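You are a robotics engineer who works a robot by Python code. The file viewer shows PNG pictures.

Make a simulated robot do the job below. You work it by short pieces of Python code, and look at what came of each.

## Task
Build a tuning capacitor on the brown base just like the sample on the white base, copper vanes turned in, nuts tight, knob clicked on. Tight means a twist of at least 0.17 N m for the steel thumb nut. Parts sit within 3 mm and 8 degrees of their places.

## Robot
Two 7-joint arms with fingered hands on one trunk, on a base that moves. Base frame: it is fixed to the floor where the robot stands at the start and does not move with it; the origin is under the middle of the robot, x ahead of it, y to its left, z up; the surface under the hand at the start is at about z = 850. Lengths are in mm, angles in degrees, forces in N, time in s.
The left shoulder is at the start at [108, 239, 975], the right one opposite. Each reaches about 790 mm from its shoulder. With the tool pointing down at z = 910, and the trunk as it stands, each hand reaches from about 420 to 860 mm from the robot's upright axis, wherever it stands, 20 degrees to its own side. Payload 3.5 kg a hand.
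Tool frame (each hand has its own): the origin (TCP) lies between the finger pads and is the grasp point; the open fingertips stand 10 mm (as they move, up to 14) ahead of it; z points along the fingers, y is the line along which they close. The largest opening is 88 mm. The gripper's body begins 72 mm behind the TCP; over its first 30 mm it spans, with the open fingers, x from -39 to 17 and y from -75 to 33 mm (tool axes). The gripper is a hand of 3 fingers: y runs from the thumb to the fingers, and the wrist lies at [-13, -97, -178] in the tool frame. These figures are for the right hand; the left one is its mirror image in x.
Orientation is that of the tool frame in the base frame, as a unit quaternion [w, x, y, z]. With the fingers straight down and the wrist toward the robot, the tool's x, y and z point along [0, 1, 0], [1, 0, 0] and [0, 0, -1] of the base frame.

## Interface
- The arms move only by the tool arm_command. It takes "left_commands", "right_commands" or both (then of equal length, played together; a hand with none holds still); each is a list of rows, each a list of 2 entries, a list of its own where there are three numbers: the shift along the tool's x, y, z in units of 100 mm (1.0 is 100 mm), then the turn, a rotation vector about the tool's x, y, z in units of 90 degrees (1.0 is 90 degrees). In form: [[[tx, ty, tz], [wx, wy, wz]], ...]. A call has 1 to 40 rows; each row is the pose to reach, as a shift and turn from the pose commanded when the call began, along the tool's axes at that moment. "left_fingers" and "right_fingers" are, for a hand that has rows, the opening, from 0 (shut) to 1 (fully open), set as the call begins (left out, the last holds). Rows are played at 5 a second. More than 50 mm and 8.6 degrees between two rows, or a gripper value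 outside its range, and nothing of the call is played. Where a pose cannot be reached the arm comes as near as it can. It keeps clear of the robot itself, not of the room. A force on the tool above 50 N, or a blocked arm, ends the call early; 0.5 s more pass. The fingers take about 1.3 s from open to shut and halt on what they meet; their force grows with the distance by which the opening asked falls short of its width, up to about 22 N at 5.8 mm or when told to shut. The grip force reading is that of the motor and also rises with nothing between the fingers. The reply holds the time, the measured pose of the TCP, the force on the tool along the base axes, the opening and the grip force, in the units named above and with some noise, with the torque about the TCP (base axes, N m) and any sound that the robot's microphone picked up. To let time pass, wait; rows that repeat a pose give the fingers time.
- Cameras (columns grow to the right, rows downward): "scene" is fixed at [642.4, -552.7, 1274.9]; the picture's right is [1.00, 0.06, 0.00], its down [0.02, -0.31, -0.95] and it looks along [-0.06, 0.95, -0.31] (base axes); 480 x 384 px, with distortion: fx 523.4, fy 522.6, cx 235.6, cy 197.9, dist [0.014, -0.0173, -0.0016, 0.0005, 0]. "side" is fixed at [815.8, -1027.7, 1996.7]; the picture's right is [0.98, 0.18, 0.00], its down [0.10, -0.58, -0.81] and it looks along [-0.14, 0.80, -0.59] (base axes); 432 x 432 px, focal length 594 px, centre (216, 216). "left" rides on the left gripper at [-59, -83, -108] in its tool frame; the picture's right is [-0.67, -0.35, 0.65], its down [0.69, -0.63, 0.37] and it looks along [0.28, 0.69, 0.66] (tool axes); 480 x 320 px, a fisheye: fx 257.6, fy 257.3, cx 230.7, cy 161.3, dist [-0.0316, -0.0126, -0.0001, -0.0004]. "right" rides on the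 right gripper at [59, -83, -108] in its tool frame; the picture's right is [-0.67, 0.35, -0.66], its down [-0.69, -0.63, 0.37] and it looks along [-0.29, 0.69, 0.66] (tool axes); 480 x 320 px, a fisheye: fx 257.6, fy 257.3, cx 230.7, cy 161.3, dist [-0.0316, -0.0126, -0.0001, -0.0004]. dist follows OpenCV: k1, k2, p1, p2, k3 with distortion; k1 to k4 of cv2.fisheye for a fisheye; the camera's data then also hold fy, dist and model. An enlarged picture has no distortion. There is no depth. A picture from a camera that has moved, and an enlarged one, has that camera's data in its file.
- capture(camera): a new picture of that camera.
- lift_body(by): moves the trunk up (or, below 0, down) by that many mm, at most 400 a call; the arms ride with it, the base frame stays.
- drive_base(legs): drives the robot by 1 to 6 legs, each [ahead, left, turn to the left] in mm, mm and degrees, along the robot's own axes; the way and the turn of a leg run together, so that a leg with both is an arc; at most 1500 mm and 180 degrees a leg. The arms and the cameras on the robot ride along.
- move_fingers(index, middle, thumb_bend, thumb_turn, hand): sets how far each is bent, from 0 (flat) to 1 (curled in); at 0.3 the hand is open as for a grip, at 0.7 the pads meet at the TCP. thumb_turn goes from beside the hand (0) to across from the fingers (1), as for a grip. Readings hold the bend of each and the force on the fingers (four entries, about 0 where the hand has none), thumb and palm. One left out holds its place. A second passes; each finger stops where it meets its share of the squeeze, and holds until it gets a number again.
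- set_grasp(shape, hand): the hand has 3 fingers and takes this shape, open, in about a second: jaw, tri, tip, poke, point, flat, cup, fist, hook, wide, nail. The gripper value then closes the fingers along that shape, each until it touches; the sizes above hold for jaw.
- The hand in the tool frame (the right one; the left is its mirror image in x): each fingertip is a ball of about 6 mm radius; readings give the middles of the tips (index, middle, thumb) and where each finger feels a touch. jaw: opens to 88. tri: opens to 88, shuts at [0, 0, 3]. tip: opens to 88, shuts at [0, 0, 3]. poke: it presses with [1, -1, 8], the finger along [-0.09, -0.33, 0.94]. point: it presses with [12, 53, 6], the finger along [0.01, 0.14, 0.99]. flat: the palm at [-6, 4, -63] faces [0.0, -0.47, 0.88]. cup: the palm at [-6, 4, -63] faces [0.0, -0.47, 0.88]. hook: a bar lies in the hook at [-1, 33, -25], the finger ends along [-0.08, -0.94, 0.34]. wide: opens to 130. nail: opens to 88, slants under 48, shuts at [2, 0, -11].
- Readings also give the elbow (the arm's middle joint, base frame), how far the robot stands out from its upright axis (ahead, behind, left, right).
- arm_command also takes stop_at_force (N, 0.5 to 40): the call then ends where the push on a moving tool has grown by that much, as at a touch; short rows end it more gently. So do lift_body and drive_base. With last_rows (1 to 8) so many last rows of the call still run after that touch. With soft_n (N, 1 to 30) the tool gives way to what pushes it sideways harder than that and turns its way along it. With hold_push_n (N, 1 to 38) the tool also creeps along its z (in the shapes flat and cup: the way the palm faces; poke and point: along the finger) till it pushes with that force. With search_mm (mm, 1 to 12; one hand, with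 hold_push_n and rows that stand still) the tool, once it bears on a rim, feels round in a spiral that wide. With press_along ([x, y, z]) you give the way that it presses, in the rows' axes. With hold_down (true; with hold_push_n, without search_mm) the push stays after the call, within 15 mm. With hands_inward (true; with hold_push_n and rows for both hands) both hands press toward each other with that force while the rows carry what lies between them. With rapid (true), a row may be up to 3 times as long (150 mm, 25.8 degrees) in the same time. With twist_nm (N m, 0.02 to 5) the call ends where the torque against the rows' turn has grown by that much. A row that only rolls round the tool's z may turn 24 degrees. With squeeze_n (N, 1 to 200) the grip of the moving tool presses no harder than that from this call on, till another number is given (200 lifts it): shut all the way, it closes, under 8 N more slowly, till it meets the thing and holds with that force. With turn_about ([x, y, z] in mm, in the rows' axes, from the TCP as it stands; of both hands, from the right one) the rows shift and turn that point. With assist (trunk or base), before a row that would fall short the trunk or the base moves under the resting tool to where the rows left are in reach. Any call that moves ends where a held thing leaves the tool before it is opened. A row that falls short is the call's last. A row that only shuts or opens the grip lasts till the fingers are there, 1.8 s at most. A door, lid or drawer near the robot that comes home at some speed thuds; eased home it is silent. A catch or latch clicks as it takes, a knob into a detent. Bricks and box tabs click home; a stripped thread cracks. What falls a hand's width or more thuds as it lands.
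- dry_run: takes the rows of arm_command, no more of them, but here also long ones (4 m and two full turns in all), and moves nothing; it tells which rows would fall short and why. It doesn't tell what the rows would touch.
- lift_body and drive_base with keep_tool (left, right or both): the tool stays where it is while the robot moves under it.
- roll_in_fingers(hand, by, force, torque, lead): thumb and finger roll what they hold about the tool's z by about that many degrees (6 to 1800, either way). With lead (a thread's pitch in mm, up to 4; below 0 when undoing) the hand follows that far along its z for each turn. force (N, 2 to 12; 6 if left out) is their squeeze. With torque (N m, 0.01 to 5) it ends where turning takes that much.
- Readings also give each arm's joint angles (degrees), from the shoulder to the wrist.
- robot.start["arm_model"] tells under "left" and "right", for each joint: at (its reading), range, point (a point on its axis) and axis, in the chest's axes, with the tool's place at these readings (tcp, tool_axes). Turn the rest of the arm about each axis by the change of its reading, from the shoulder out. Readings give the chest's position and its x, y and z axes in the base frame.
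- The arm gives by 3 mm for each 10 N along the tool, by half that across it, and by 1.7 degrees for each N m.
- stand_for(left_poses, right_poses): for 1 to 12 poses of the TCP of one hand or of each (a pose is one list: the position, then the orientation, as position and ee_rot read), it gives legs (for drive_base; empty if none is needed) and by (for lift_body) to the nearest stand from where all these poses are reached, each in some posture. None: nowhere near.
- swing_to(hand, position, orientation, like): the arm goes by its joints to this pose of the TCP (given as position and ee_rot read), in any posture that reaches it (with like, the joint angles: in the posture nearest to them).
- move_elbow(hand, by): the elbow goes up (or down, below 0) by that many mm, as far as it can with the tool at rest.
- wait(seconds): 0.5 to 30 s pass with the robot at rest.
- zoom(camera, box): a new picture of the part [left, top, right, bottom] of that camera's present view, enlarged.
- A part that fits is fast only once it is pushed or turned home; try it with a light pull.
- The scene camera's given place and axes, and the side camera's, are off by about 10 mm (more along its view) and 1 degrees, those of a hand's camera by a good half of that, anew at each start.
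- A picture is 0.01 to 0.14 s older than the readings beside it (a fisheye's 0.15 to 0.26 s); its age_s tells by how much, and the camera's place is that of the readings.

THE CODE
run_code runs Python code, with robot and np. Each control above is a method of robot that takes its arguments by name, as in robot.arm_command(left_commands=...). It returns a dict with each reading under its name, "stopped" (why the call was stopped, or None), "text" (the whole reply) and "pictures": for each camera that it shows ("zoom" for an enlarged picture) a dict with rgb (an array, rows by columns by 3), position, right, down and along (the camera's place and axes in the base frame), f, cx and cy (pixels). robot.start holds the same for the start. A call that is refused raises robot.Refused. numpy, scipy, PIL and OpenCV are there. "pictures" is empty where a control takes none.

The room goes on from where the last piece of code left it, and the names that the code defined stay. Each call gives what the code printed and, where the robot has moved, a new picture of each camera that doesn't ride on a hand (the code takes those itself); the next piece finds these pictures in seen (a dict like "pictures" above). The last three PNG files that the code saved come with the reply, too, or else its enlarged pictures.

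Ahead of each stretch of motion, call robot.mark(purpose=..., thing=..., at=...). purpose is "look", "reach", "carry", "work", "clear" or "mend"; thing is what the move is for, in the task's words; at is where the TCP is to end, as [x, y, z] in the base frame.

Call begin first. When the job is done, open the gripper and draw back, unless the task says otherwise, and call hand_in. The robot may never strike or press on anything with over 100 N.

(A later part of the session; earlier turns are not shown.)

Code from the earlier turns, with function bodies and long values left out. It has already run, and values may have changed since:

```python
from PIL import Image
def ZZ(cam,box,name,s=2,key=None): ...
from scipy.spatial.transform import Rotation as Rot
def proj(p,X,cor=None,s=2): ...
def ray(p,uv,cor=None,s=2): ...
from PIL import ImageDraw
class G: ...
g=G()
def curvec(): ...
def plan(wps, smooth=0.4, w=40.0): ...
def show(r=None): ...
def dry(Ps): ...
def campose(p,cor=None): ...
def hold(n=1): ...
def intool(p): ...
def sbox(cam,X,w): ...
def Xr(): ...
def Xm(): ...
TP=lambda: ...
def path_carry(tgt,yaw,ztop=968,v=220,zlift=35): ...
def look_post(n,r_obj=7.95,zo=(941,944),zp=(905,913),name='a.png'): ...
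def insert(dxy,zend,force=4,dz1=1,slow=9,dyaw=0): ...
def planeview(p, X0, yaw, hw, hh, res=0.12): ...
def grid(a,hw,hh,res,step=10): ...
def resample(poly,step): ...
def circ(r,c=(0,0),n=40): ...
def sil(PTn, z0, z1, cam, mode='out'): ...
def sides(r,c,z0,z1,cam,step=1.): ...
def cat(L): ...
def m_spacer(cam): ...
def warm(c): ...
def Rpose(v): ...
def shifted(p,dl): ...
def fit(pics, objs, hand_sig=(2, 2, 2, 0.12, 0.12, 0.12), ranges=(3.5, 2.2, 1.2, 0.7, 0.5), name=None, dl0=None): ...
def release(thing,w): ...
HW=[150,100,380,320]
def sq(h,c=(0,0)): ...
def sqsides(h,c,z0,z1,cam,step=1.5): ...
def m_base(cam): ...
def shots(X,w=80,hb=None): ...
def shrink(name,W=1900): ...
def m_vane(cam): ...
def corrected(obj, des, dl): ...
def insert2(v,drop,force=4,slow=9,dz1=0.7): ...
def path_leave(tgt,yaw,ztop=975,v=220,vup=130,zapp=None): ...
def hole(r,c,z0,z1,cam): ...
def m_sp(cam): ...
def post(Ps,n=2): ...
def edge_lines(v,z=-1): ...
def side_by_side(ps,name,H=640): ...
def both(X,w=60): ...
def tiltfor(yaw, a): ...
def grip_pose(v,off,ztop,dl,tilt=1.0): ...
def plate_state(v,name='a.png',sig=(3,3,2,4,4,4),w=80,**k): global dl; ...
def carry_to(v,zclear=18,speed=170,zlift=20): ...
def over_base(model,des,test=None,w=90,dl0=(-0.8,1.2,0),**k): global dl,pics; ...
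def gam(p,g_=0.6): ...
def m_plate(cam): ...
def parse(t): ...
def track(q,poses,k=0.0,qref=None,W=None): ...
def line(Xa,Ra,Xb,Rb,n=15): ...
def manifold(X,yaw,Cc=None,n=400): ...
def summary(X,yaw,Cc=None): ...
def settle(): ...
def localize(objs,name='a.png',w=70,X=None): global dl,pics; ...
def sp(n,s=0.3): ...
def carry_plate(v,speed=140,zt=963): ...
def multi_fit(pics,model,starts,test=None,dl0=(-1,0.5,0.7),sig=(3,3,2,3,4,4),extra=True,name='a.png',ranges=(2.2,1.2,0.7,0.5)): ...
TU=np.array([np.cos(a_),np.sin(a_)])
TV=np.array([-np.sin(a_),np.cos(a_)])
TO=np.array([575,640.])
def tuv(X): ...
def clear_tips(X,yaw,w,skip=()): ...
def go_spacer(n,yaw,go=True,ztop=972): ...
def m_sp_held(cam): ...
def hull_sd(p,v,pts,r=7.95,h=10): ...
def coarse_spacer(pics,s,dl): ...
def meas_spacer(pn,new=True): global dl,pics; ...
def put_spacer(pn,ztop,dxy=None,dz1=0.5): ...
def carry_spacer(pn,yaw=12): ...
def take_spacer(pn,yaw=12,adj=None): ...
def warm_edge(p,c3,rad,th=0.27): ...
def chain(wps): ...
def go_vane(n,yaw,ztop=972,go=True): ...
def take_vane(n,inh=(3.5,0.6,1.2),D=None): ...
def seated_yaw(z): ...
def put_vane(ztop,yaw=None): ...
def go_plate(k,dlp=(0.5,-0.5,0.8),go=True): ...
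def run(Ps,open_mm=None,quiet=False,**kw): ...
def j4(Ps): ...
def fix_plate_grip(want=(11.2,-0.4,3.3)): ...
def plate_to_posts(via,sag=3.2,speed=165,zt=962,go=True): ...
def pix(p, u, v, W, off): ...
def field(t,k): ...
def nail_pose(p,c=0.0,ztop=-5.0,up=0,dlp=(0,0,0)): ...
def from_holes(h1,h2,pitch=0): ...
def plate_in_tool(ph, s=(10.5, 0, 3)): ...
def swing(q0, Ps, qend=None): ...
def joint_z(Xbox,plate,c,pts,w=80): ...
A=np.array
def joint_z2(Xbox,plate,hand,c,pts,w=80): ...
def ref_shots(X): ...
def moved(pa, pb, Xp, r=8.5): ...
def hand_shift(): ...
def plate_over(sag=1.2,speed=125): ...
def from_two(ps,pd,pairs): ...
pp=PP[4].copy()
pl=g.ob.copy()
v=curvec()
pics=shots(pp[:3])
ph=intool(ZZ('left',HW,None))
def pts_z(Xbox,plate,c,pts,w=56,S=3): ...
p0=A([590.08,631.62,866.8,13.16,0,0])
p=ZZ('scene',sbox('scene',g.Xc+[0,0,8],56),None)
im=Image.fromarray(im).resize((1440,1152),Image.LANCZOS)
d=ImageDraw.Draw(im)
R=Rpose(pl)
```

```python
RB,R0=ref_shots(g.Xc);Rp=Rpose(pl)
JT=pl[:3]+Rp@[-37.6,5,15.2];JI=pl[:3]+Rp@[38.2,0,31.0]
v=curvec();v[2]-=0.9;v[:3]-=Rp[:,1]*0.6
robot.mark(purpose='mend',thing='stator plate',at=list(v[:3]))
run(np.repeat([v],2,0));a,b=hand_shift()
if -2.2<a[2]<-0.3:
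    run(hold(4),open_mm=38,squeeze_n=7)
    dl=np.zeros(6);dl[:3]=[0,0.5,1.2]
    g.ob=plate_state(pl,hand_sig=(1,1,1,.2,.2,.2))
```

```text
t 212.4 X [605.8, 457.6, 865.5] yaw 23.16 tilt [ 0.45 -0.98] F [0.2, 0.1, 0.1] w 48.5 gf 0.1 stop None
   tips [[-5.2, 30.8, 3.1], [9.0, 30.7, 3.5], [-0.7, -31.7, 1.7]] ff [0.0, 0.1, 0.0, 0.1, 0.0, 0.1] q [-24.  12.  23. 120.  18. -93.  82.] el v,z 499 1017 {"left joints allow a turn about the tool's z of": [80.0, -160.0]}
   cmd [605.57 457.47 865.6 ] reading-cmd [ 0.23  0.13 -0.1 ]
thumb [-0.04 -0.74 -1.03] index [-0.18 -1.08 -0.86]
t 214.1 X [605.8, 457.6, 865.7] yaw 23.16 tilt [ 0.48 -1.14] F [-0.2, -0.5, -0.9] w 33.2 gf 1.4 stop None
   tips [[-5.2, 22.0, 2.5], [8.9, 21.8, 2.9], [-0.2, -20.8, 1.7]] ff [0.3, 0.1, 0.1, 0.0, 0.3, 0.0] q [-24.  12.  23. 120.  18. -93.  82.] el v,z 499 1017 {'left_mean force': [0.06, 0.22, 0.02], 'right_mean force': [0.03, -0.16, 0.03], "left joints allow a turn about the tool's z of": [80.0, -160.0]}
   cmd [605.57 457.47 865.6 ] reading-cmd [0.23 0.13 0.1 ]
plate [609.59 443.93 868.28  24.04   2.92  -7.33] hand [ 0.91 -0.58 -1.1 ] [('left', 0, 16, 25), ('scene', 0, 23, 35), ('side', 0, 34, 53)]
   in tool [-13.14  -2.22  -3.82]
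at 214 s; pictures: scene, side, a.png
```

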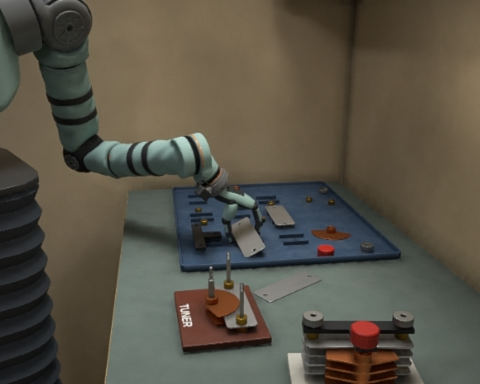

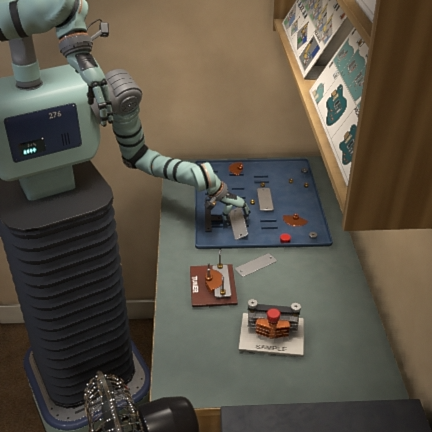

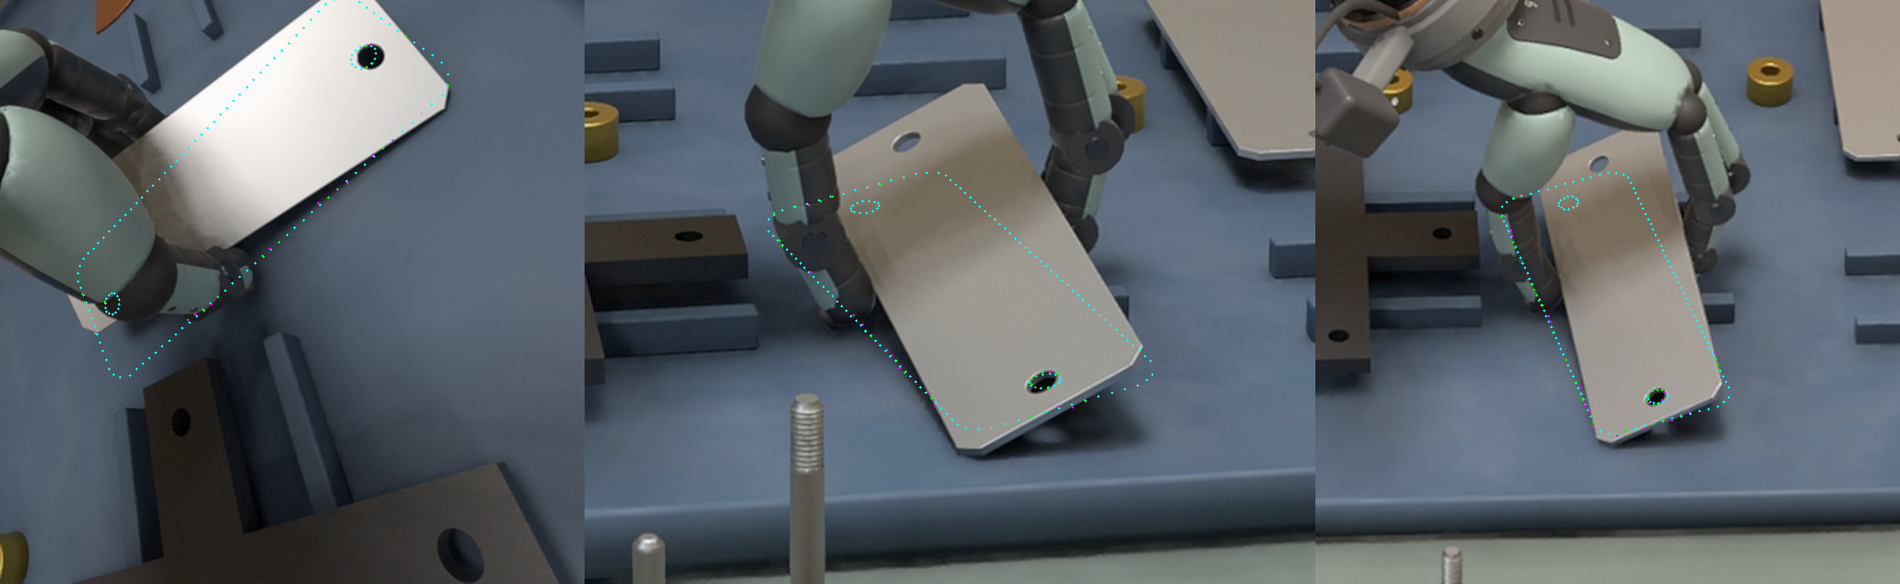

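```python
pics=shots(pp[:3])
hs=from_two(pics[1],pics[2],(((906,141),(1599,163)),((1043,381),(1657,396))));print(hs)
c=(hs[0]+hs[1])/2;d=hs[0]-hs[1];d/=np.linalg.norm(d)
def pose_from(c,d,roll):
    x=np.cross(d,[0,0,1.]);x/=np.linalg.norm(x);R=np.array([x,d,np.cross(x,d)]).T@Rot.from_euler('y',roll,degrees=True).as_matrix()
    z=R[:,2];ax=np.cross([0,0,1],z);w=ax/np.linalg.norm(ax)*np.arccos(z[2]);Rz=Rot.from_rotvec(w).as_matrix().T@R
    return np.array([*c,np.degrees(np.arctan2(Rz[1,0],Rz[0,0])),*np.degrees(w[:2])])
s0=pose_from(c,d,-22)
o,dl,sd=fit(pics,[(m_plate,s0,(3,3,3,4,6,6),None)],name='a.png',dl0=[0,0.5,1.2],hand_sig=(1,1,1,.2,.2,.2));shrink('a.png');print(o[0],dl,g.fitinfo);g.ob=o[0]
Rp=Rpose(g.ob);Rt=g.Rc.T@Rp;ct=(g.ob[:3]-g.Xc-[0.2,0.2,0.3])@g.Rc;print('centre in tool',ct,'\naxes in tool',Rt.T)
for ex,xs in ((-22,(-0.2,)),(22,(-5.2,8.9))):
    for x in xs:
        b=ct+Rt@[ex,0,-1];t=(x-b[0])/Rt[0,1];print(ex,x,b+t*Rt[:,1],'along',t)
for x,y in ((-22,62),(-22,-62),(22,62),(22,-62),(-22,0),(22,0)):
    w=g.ob[:3]+Rp@[x,y,-2];print(x,y,tuv(w),w[2])
p1=ZZ('scene',sbox('scene',g.Xc+[0,0,12],56),None);p2=ZZ('side',sbox('side',g.Xc+[0,0,12],40),None);p3=ZZ('left',[170,130,290,250],None)
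for p in (p1,p2,p3): p['rgb']=(255*(p['rgb']/255.)**0.6).astype(np.uint8)
side_by_side([p3,p1,p2],'b.png');shrink('b.png')
```

```text
[array([597.09, 496.81, 882.69]), array([631.16, 395.82, 867.89])]
[613.92 445.23 875.52  16.48  15.58 -23.78] [-1.51  0.08  1.85 -0.07 -0.05  0.05] [('left', 0, 85, 87), ('scene', 0, 127, 130), ('side', 0, 117, 132)]
centre in tool [-14.65   2.72  -9.58] 
axes in tool [[-0.14  0.89 -0.44]
 [ 0.99  0.09 -0.14]
 [-0.08 -0.45 -0.89]]
-22 -0.2 [ -0.2  -15.33  -0.55] along 11.453086214706635
22 -5.2 [ -5.2   23.79 -20.09] along 12.606703964326856
22 8.9 [  8.9   25.05 -22.03] along 26.894627314833098
-22 62 [ -27.46 -138.13] 872.2420198455823
-22 -62 [ -13.34 -260.14] 855.2265815478457
22 62 [  11.66 -136.39] 892.3010068948022
22 -62 [  25.78 -258.41] 875.2855685970657
-22 0 [ -20.4  -199.13] 863.734300696714
22 0 [  18.72 -197.4 ] 883.793287745934
at 214 s; pictures: a.png, b.png
```

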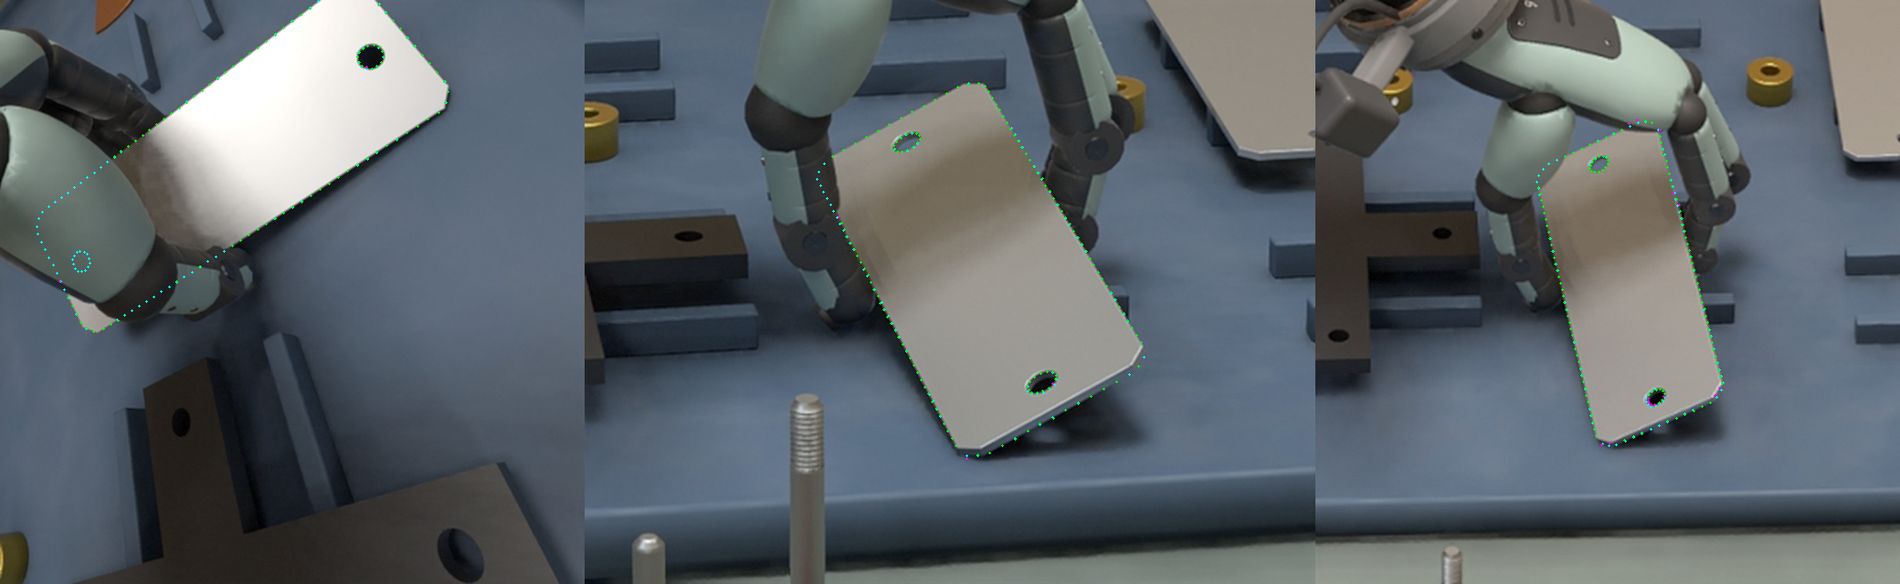

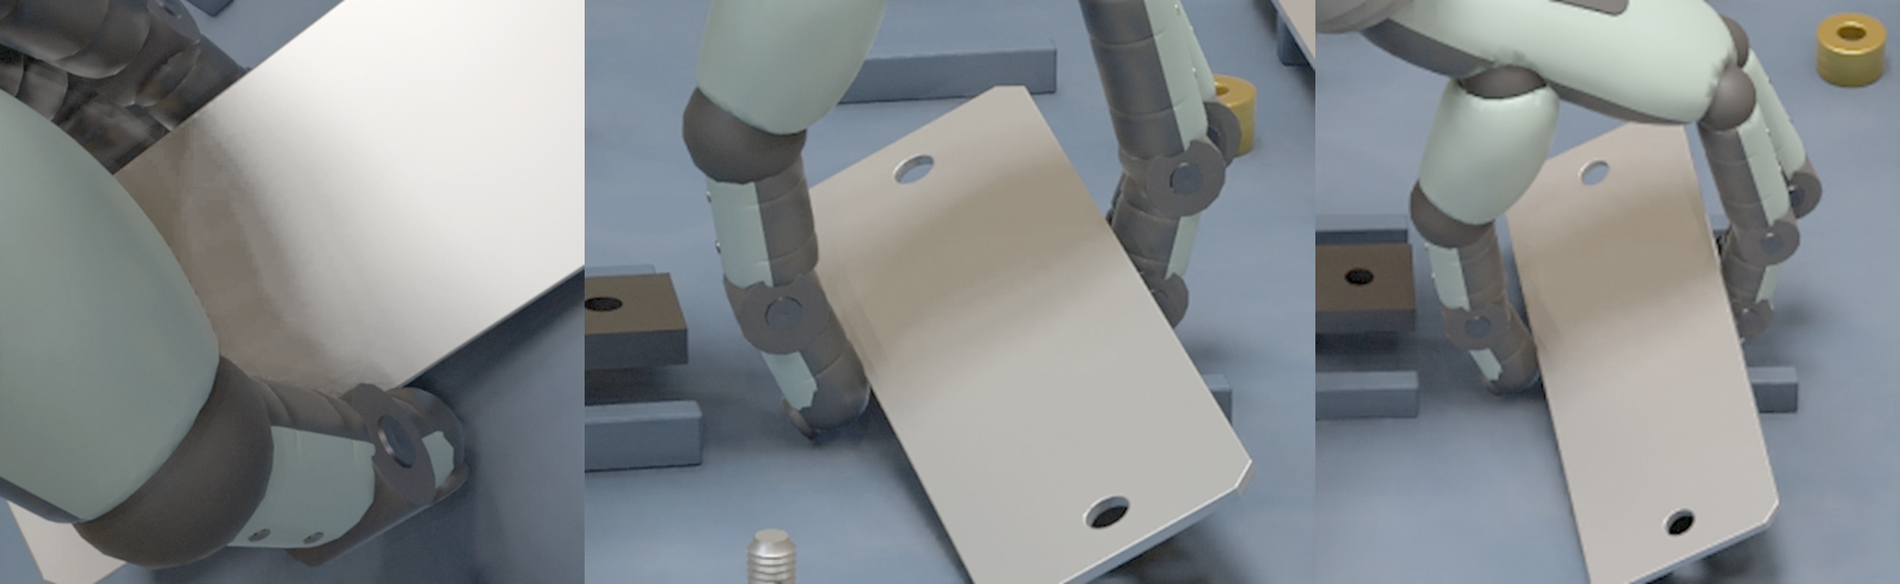

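```python
X=Xm()+np.append(4*TU+14*TV,0.6)
robot.mark(purpose='mend',thing='stator plate',at=list(X))
run(plan([(*X,19,20,tiltfor(19,0.5))],w=10))
o,dl,sd=fit(shots(pp[:3]),[(m_plate,g.ob+[*(4*TU+14*TV),0,-3,0,0],(4,4,3,5,6,6),None)],name='a.png',dl0=[0,0.5,1.2],hand_sig=(1,1,1,.2,.2,.2));shrink('a.png');print(o[0],tuv(o[0]),g.fitinfo);g.ob=o[0]
```

```text
t 214.9 X [605.8, 457.6, 865.6] yaw 23.16 tilt [ 0.45 -0.98] F [0.8, 0.4, 0.7] w 38.2 gf 0.1 stop stopped in row 2 (left hand): the held thing left the tool; the commanded pose is now the measured one
   tips [[-5.2, 25.3, 4.5], [8.7, 25.6, 2.5], [-0.7, -26.9, 1.4]] ff [0.0, 0.1, 0.0, 0.0, 0.2, 0.0] q [-24.  12.  23. 120.  18. -93.  82.] el v,z 499 1017 {"left joints allow a turn about the tool's z of": [80.0, -160.0], 'stopped in row 2 (left hand)': 'the held thing left the tool; the commanded pose is now the measured one'}
   cmd [605.8 457.6 865.6] reading-cmd [ -0.82 -14.39  -0.6 ]
[614.15 454.98 877.72  12.13  17.48 -24.04] [   0.48 -189.12] [('left', 0, 5, 12), ('scene', 0, 25, 39), ('side', 0, 33, 51)]
at 215 s; pictures: scene, side, a.png
```

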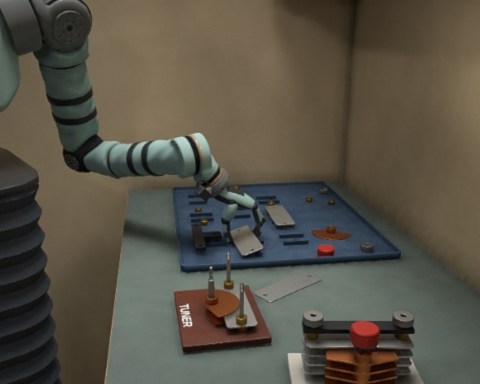

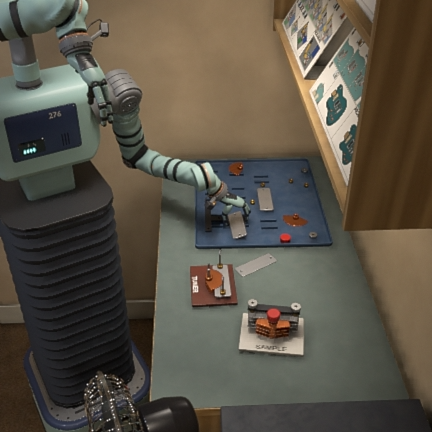

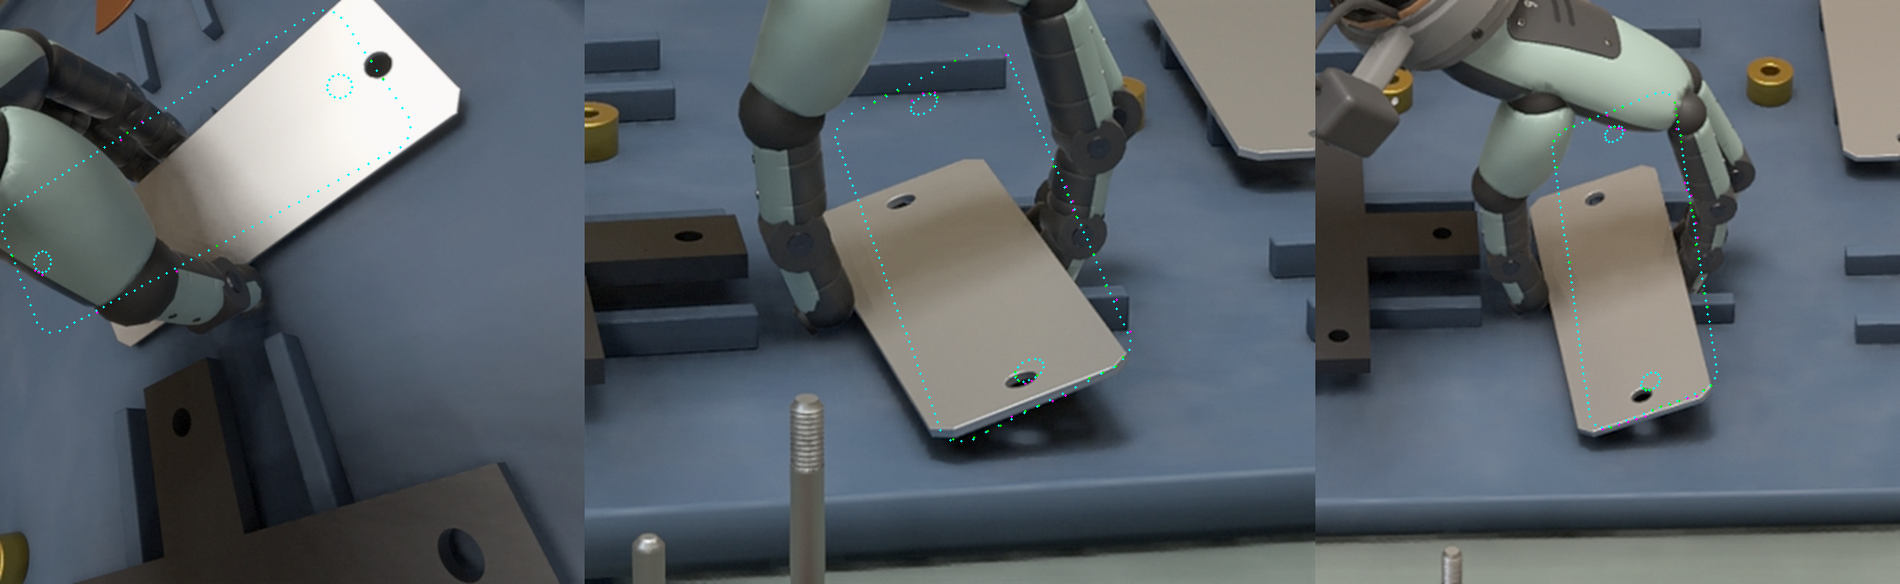

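```python
g.Xc=np.array([605.6,457.5,865.6]);settle();show()
pics=shots(pp[:3])
hs=from_two(pics[1],pics[2],(((901,201),(1594,198)),((1021,379),(1642,395))))
c=(hs[0]+hs[1])/2;d=hs[0]-hs[1];d/=np.linalg.norm(d)
o,dl,sd=fit(pics,[(m_plate,pose_from(c,d,-14),(3,3,3,4,6,6),None)],name='a.png',dl0=[0,0.5,1.2],hand_sig=(1,1,1,.2,.2,.2));shrink('a.png');print(o[0],tuv(o[0]),dl,g.fitinfo);g.ob=o[0]
def plate_report():
    Rp=Rpose(g.ob);Rt=g.Rc.T@Rp;ct=(g.ob[:3]-g.Xc-[0.2,0.2,0.3])@g.Rc;print('centre in tool',ct,'\naxes in tool',Rt.T)
    for ex,xs in ((-22,(-0.2,)),(22,(-5.2,8.9))):
        for x in xs:
            b=ct+Rt@[ex,0,-1];t=(x-b[0])/Rt[0,1];print(ex,x,b+t*Rt[:,1],'along',t)
    for x,y in ((-22,62),(-22,-62),(22,62),(22,-62),(-22,0),(22,0)):
        w=g.ob[:3]+Rp@[x,y,-2];print(x,y,tuv(w),round(w[2],1))
plate_report()
```

```text
t 215.4 X [605.8, 457.6, 865.6] yaw 23.16 tilt [ 0.48 -1.14] F [0.4, 0.3, -0.5] w 38.2 gf 0.0 stop None
   tips [[-5.2, 25.3, 4.5], [8.7, 25.6, 2.5], [-0.7, -26.9, 1.4]] ff [0.0, 0.0, 0.0, 0.0, 0.0, 0.0] q [-24.  12.  23. 120.  18. -93.  82.] el v,z 499 1017 {'left_mean force': [0.16, -0.2, -0.1], 'right_mean force': [0.07, 0.12, 0.13]}
[611.24 444.93 868.55  16.87   4.95 -15.62] [  -4.41 -198.36] [-1.3   0.06  2.39 -0.08 -0.13 -0.06] [('left', 0, 89, 92), ('scene', 0, 117, 126), ('side', 0, 126, 136)]
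centre in tool [-13.88   0.03  -2.65] 
axes in tool [[-0.11  0.96 -0.26]
 [ 0.99  0.11 -0.  ]
 [ 0.03 -0.26 -0.96]]
-22 -0.2 [ -0.2  -19.55   4.11] along 11.454081849877666
22 -5.2 [-5.2  22.6  -7.51] along 11.089703025822093
22 8.9 [ 8.9  24.14 -7.53] along 25.27426869590443
-22 62 [ -30.39 -138.4 ] 860.6
-22 -62 [ -19.36 -261.91] 860.2
22 62 [  11.66 -134.69] 873.1
22 -62 [  22.69 -258.2 ] 872.6
-22 0 [ -24.88 -200.15] 860.4
22 0 [  17.17 -196.44] 872.8
at 215 s; pictures: scene, side, a.png
```

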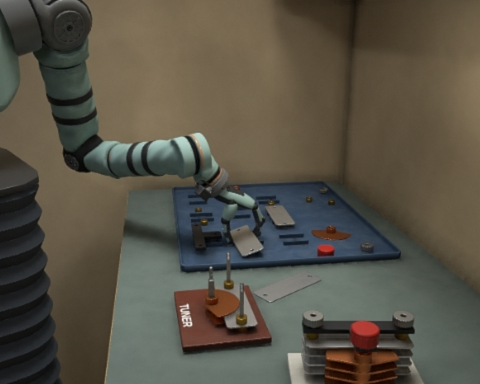

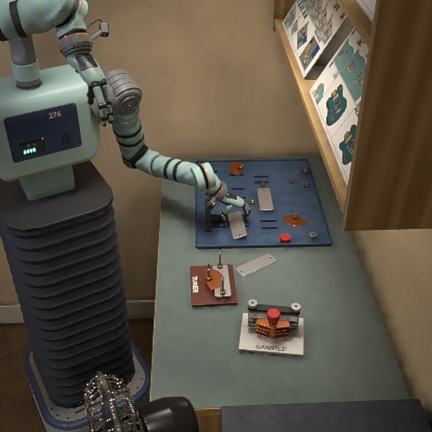

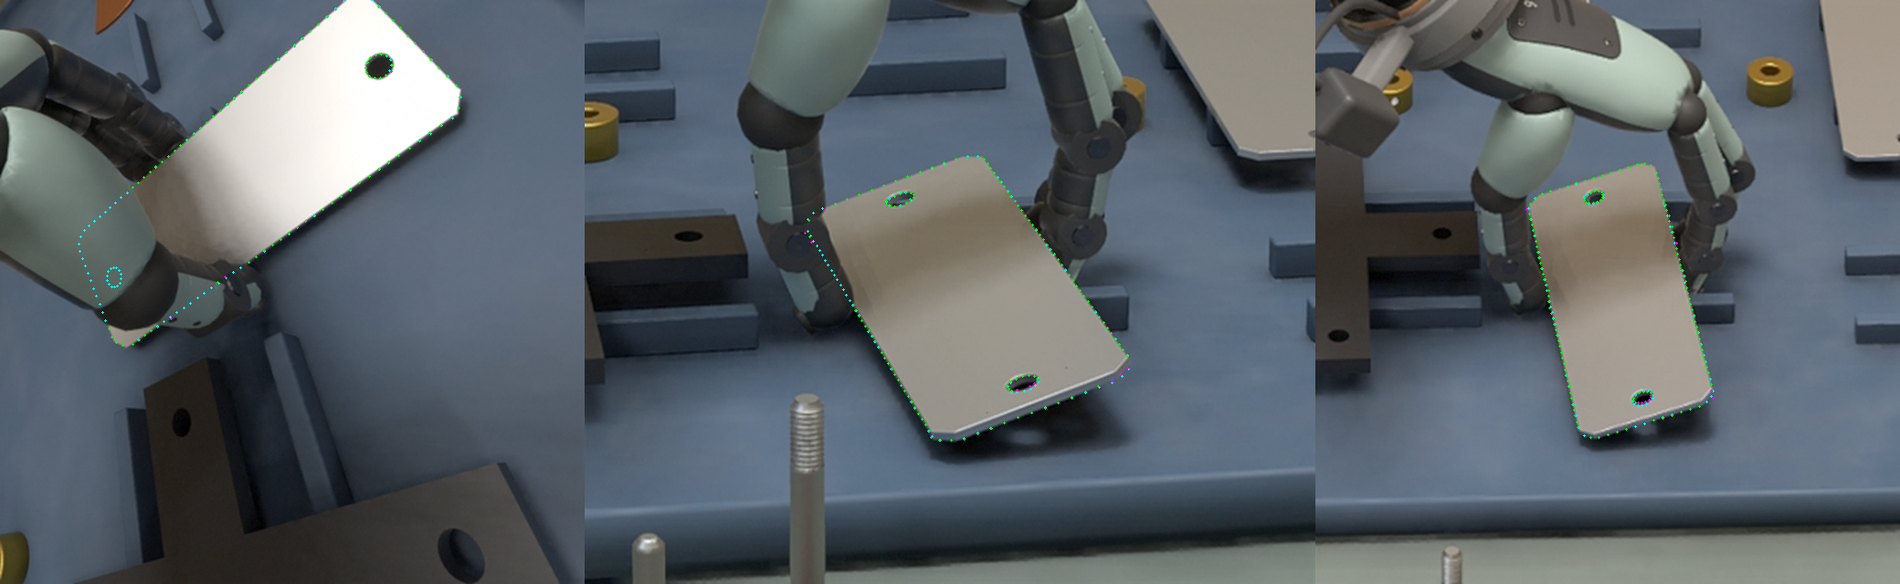

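```python
X=Xm()+np.append(5*TU+3*TV,0.5)
robot.mark(purpose='mend',thing='stator plate',at=list(X))
run(plan([(*X,20.5,12,tiltfor(20.5,0.5))],w=6),quiet=True)
run(hold(3),open_mm=52)
pics=shots(pp[:3])
o,dl,sd=fit(pics,[(m_plate,[*(TO+1*TU-198*TV),866.8,17,0,0],(5,5,2,5,6,6),None)],name='a.png',dl0=[0,0.5,1.2],hand_sig=(1,1,1,.2,.2,.2),ranges=(6,4,2.2,1.2,0.7,0.5));shrink('a.png');print(o[0],tuv(o[0]),dl,g.fitinfo);g.ob=o[0]
plate_report()
```

```text
t 217.8 X [609.7, 461.2, 867.4] yaw 20.62 tilt [ 0.46 -0.74] F [0.4, -1.5, -0.5] w 51.3 gf 0.0 stop None
   tips [[-4.9, 31.9, 4.1], [9.1, 31.7, 2.5], [-0.1, -33.2, 1.3]] ff [0.1, 0.0, 0.0, 0.0, 0.0, 0.0] q [-24.  14.  23. 119.  20. -91.  80.] el v,z 509 1022 {'left_mean force': [-0.05, 0.18, -0.24], 'right_mean force': [-0.02, 0.14, -0.03], "left joints allow a turn about the tool's z of": [70.0, -160.0]}
   cmd [609.88 461.46 866.1 ] reading-cmd [-0.18 -0.26  1.3 ]
[617.1  444.38 865.01  18.01   5.02  -1.71] [   1.21 -200.09] [ 0.01 -0.   -0.06 -0.04 -0.02  0.06] [('left', 0, 11, 18), ('scene', 0, 19, 33), ('side', 0, 20, 28)]
centre in tool [-18.64   0.52   1.4 ] 
axes in tool [[-0.05  1.   -0.05]
 [ 1.    0.04 -0.07]
 [-0.07 -0.05 -1.  ]]
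-22 -0.2 [ -0.2  -20.66   2.14] along 17.42960411809686
22 -5.2 [-5.2  23.12  0.3 ] along 14.420987410649069
22 8.9 [ 8.9  23.72 -0.74] along 28.571923118033848
-22 62 [ -27.35 -140.81] 866.4
-22 -62 [ -13.73 -263.72] 857.2
22 62 [  16.34 -136.15] 868.8
22 -62 [  29.96 -259.06] 859.6
-22 0 [ -20.54 -202.26] 861.8
22 0 [  23.15 -197.6 ] 864.2
at 218 s; pictures: scene, side, a.png
```

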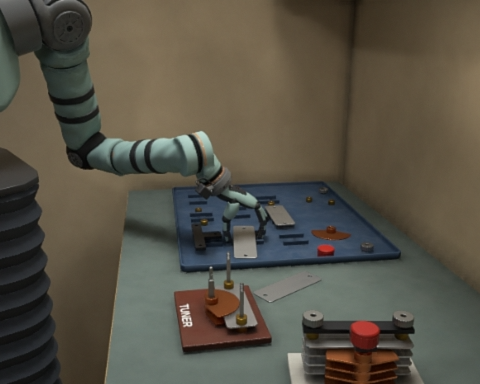

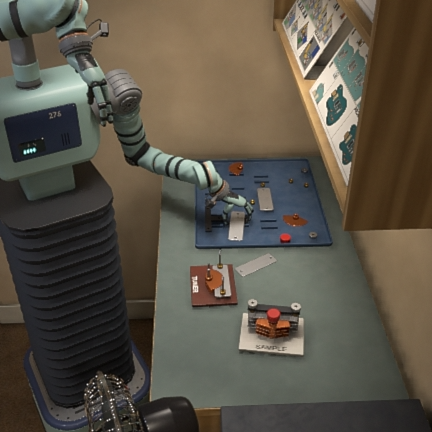

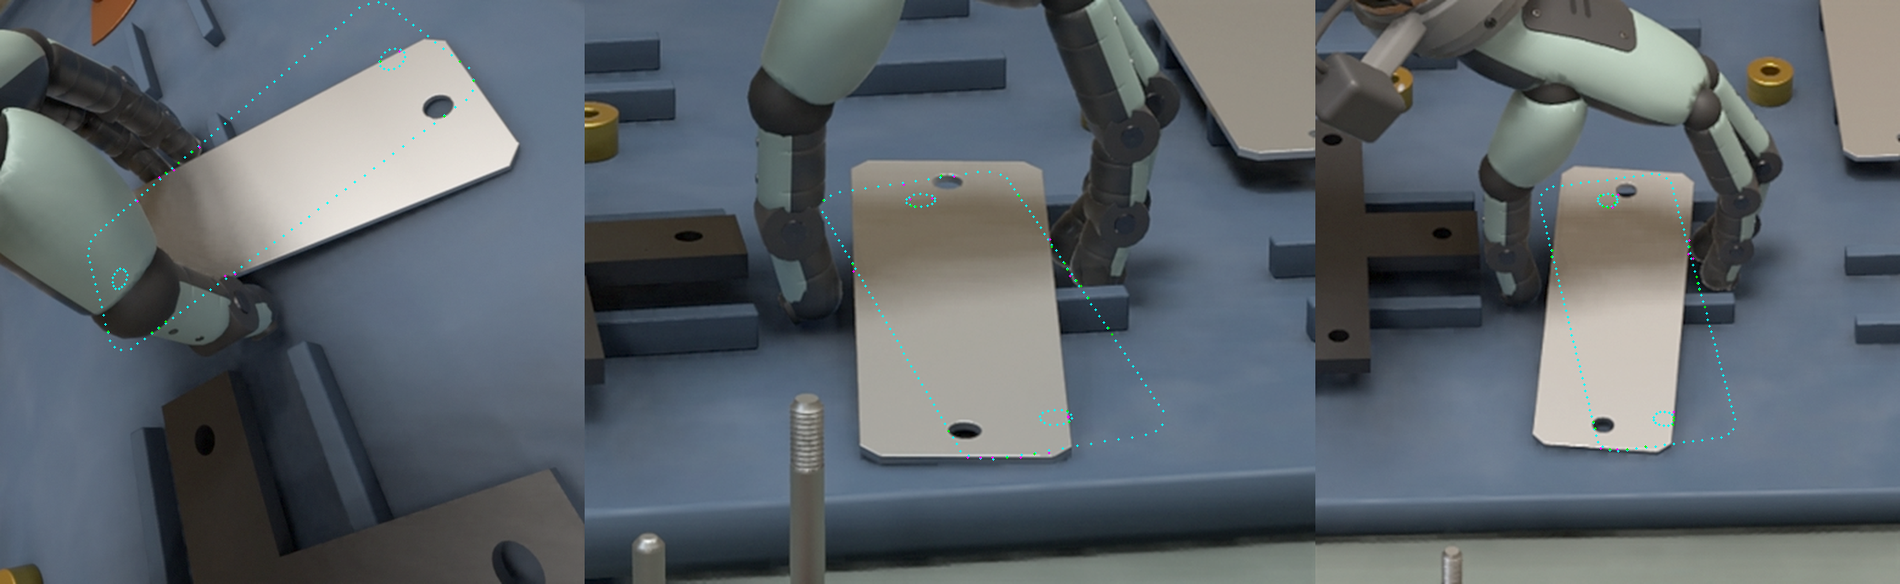

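```python
hs=from_two(pics[1],pics[2],(((947,181),(1626,190)),((964,430),(1603,424))))
c=(hs[0]+hs[1])/2;d=hs[0]-hs[1];d/=np.linalg.norm(d)
o,dl,sd=fit(pics,[(m_plate,pose_from(c,d,0),(3,3,3,4,6,6),None)],name='a.png',dl0=[0,0.5,1.2],hand_sig=(1,1,1,.2,.2,.2));shrink('a.png');print(o[0],tuv(o[0]),dl,g.fitinfo);g.ob=o[0]
plate_report()
```

```text
[610.83 442.83 866.44   4.75   7.06   3.65] [  -5.25 -200.33] [-1.39  0.68  1.62 -0.09 -0.06  0.04] [('left', 0, 83, 93), ('scene', 0, 116, 135), ('side', 0, 121, 137)]
centre in tool [-17.9   -5.9   -0.09] 
axes in tool [[-0.27  0.96  0.06]
 [ 0.95  0.27 -0.13]
 [-0.14  0.03 -0.99]]
-22 -0.2 [ -0.2  -23.73  -1.99] along 12.23936295281324
22 -5.2 [-5.2  20.53 -0.17] along 19.35263776788916
22 8.9 [ 8.9  24.57 -2.03] along 34.13812872931899
-22 62 [ -19.38 -136.44] 873.5
-22 -62 [ -34.9  -258.44] 857.7
22 62 [  24.24 -141.69] 871.2
22 -62 [   8.73 -263.69] 855.4
-22 0 [ -27.14 -197.44] 865.6
22 0 [  16.49 -202.69] 863.3
at 218 s; pictures: a.png
```

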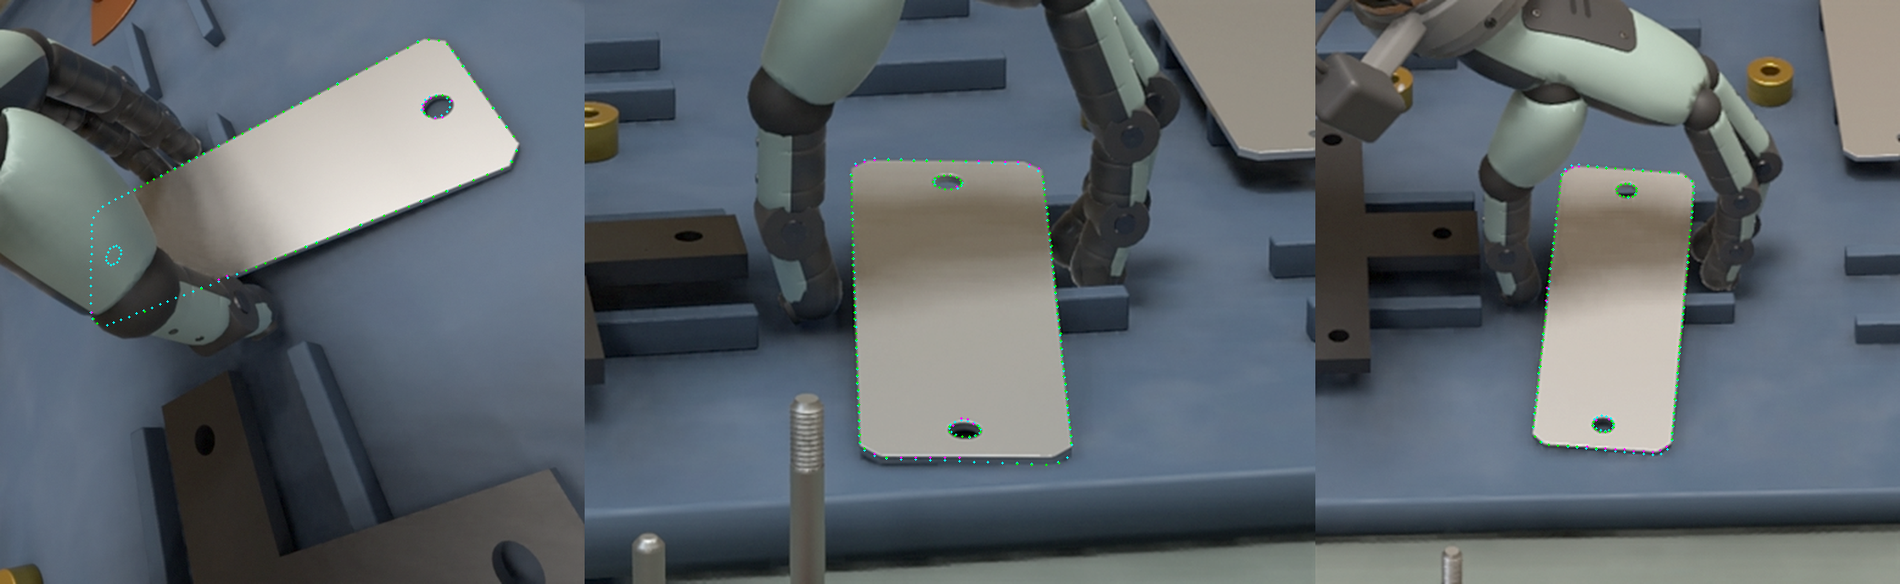

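```python
th=7.8;s=g.ob.copy();s[4:6]=th*TU
o,_,sd=fit(pics[1:],[(m_plate,s,(1,1,1,1,.25,.25),None)],ranges=(1.2,0.7,0.5));p4=o[0];print(p4,g.fitinfo)
for x,y in ((-20,63),(-20,-63),(20,63),(20,-63),(-22,0),(22,0)):
    w=p4[:3]+Rpose(p4)@[x,y,-2];print(x,y,tuv(w),round(w[2],1))
v=nail_pose(p4,c=1.8,ztop=-8.2,up=32);X=Xm()+g.Rc@[0,1.0,0]
Ps=plan([(X[0],X[1],X[2]+15,None,50),(*v[:4],60,v[4:6])],w=30);print(dry(Ps),j4(Ps))
robot.mark(purpose='mend',thing='stator plate',at=list(v[:3]))
run(Ps,quiet=True)
g.r=robot.set_grasp(shape='nail',hand='left')
v=nail_pose(p4,c=1.8,ztop=-8.2,up=9)
run(post(plan([(*(Xm()+g.Rc[:,2]*2),None,5),(*v[:4],45)]),3),open_mm=48,squeeze_n=6)
g.ob=plate_state(p4,sig=(.5,.5,.3,.3,.2,.2),hand_sig=(2,2,2,.2,.2,.2))
ZZ('scene',sbox('scene',g.Xc+[0,0,8],56),'b.png',s=3);
```

```text
[610.8  442.3  866.39   4.63   7.56   1.64] [('scene', 0, 131, 140), ('side', 0, 139, 140)]
-20 63 [ -17.36 -136.16] 873.2
-20 -63 [ -33.09 -260.04] 856.4
20 63 [  22.32 -141.11] 872.5
20 -63 [   6.6  -264.98] 855.6
-22 0 [ -27.21 -197.86] 864.8
22 0 [  16.44 -203.29] 864.0
every row is in reach
left fingertips at the last pose, as now bent (base frame): [[643.0, 436.0, 885.0], [642.0, 450.0, 888.0], [578.0, 436.0, 889.0]] [119. 120. 121. 122. 122. 122. 122.]
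t 222.8 X [611.0, 441.1, 867.5] yaw 4.76 tilt [7.49 1.37] F [-0.2, 0.7, -0.4] w 48.7 gf 0.0 stop None
   tips [[0.5, 30.0, -10.5], [8.8, -2.5, -38.3], [0.7, -30.5, -11.0]] ff [0.0, 0.1, 0.1, 0.0, 0.0, 0.0] q [-24.  20.  18. 119.  25. -92.  69.] el v,z 515 1028 {'left_mean force': [-0.03, -0.22, -0.14], 'right_mean force': [-0.11, -0.31, -0.03], "left joints allow a turn about the tool's z of": [300.0, -160.0]}
   cmd [610.97 440.42 866.94] reading-cmd [0.03 0.68 0.56]
plate [610.81 442.36 866.32   4.63   7.55   1.83] hand [-2.3   0.29  3.98] [('left', 0, 80, 97), ('scene', 0, 117, 125), ('side', 0, 107, 120)]
   in tool [0.86 2.35 4.71]
at 223 s; pictures: scene, side, a.png, b.png
```

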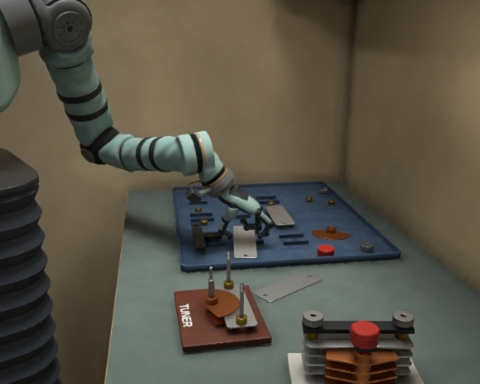

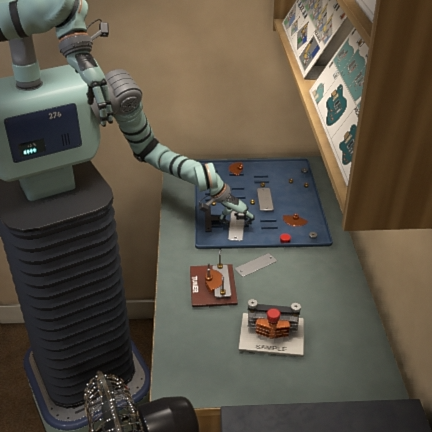

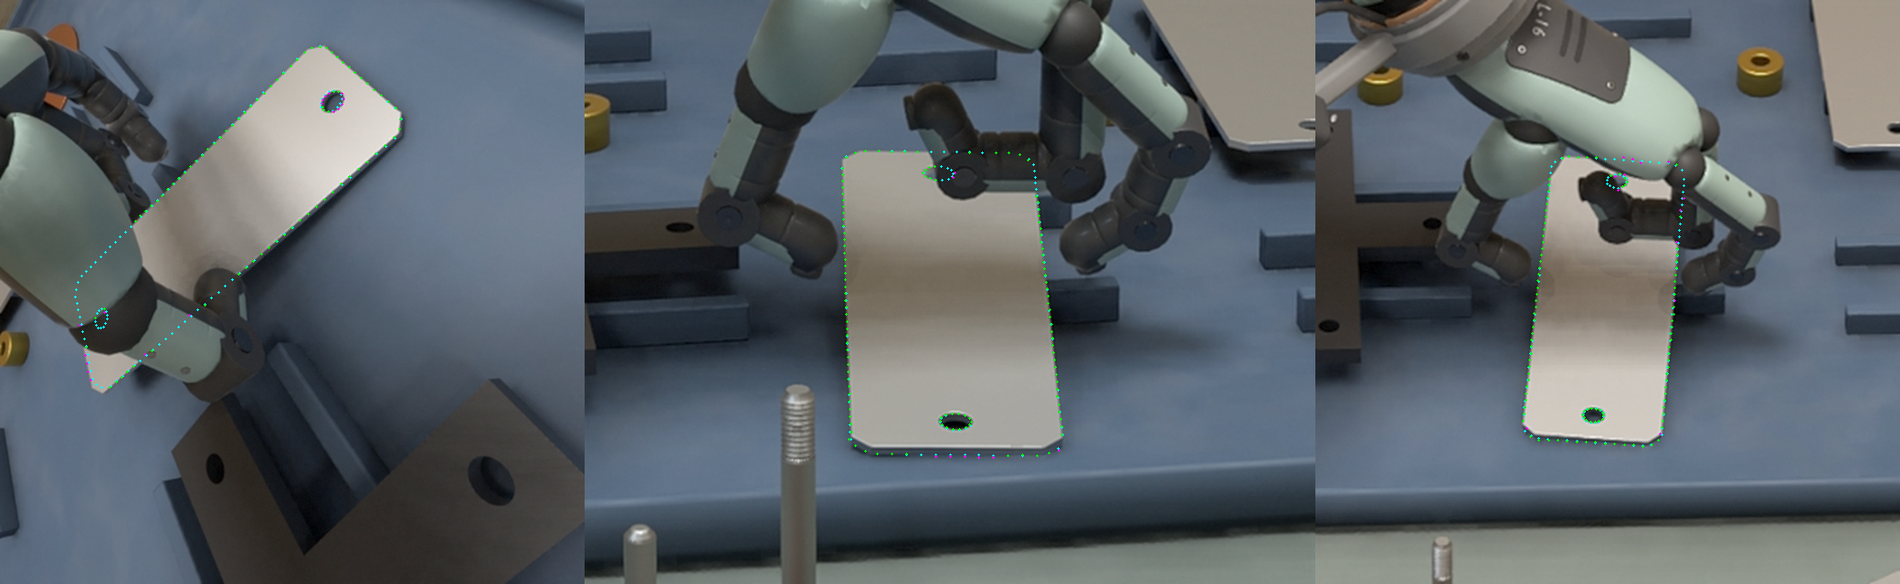

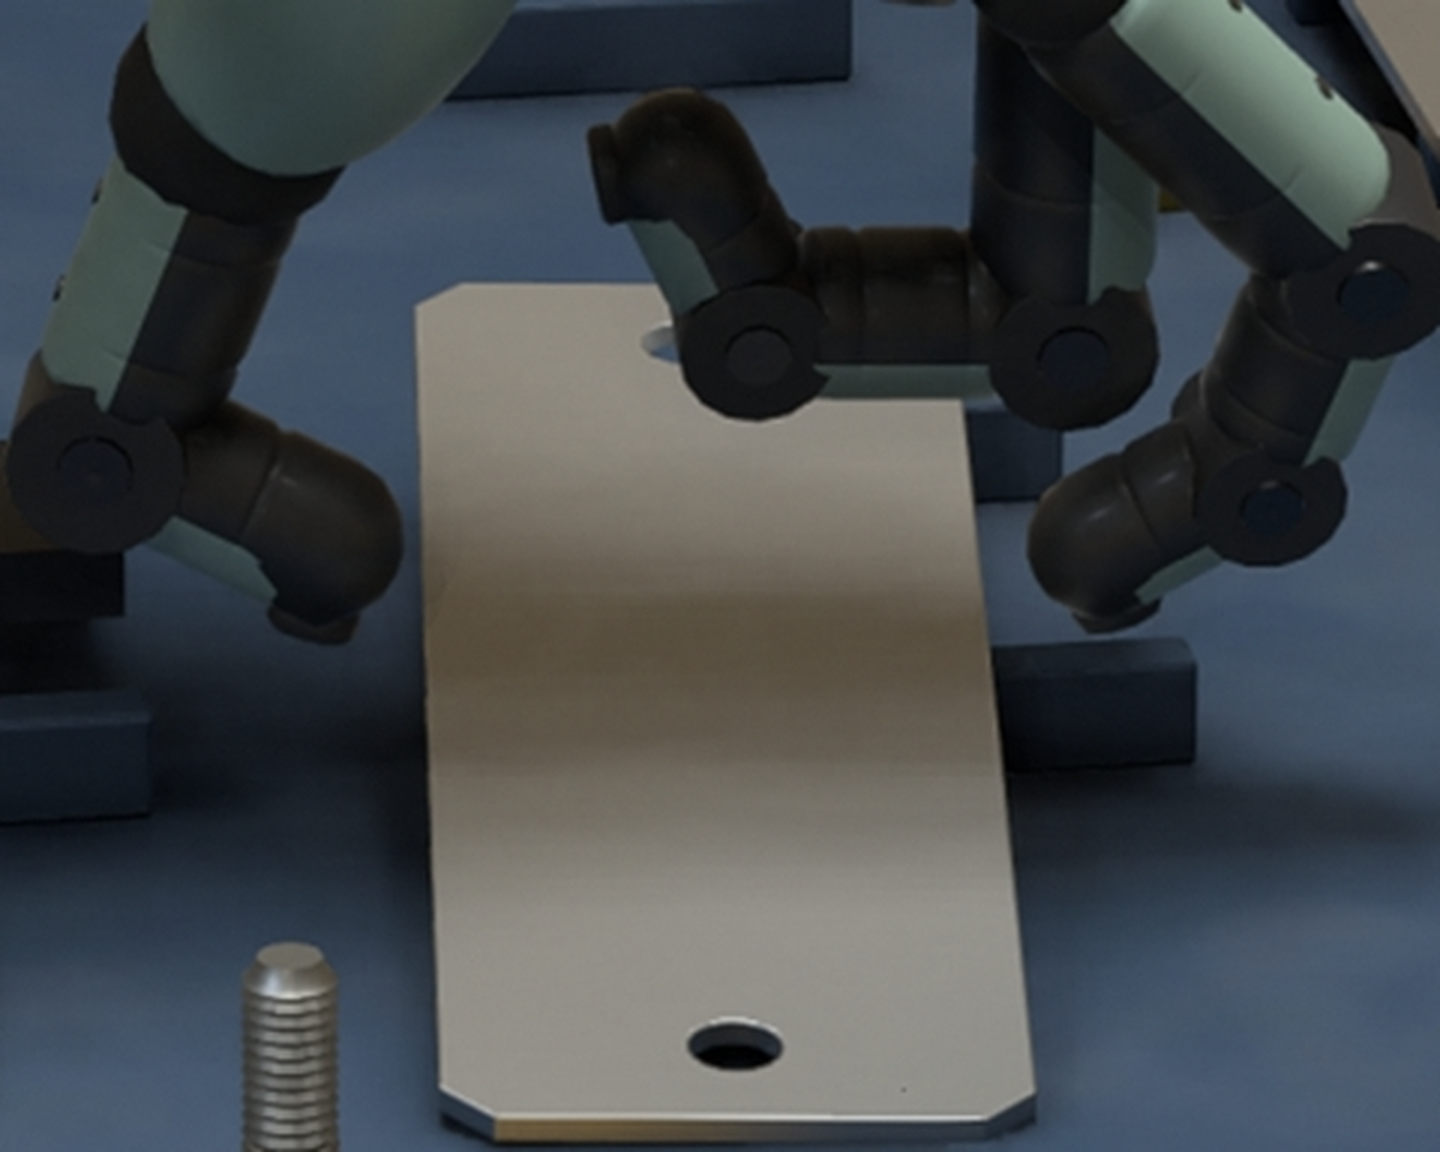

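```python
pl=g.ob.copy()
print(pts_z(g.Xc+[0,0,8],pl,1.0,[(325,540,0),(1102,540,0),(95,468,-7),(1274,510,-6),(335,644,-3.7),(1100,632,-3.7)]))
print(pts_z(g.Xc+[0,0,8],pl,0,[(736,1043,-53.8),(497,1118,-64),(985,1113,-64)]))
# the same for the first nail grip, which held
print(pts_z([549.7,574.1,864.6],A([551.59,573.02,863.41,14.75,-2.31,12.43]),-1.5,[(466,520,0),(1022,598,0),(277,447,-7),(1190,573,-6)]))
print(pts_z([551.9,575.32,872.98],A([551.4,573.92,871.5,15.2,-2.8,-.9]),-1.5,[(285*1.5,398*1.5,0),(660*1.5,366*1.5,0),(146*1.5,378*1.5,-7),(769*1.5,334*1.5,-6)]))
ZZ('scene',sbox('scene',g.Xc+[0,0,8],56),'b.png',s=1);
```

```text
[(-30.1, 12.39), (29.7, 13.2), (-47.9, 22.41), (42.2, 19.41), (-29.2, 5.33), (29.6, 7.18)]
[(-0.0, 0.21), (-17.8, -0.11), (17.8, 0.76)]
[(-25.0, 3.71), (25.1, 3.96), (-44.2, 10.16), (37.7, 10.49)]
[(-24.6, 3.34), (25.0, 4.06), (-43.6, 9.47), (38.4, 9.18)]
at 223 s; pictures: b.png
```

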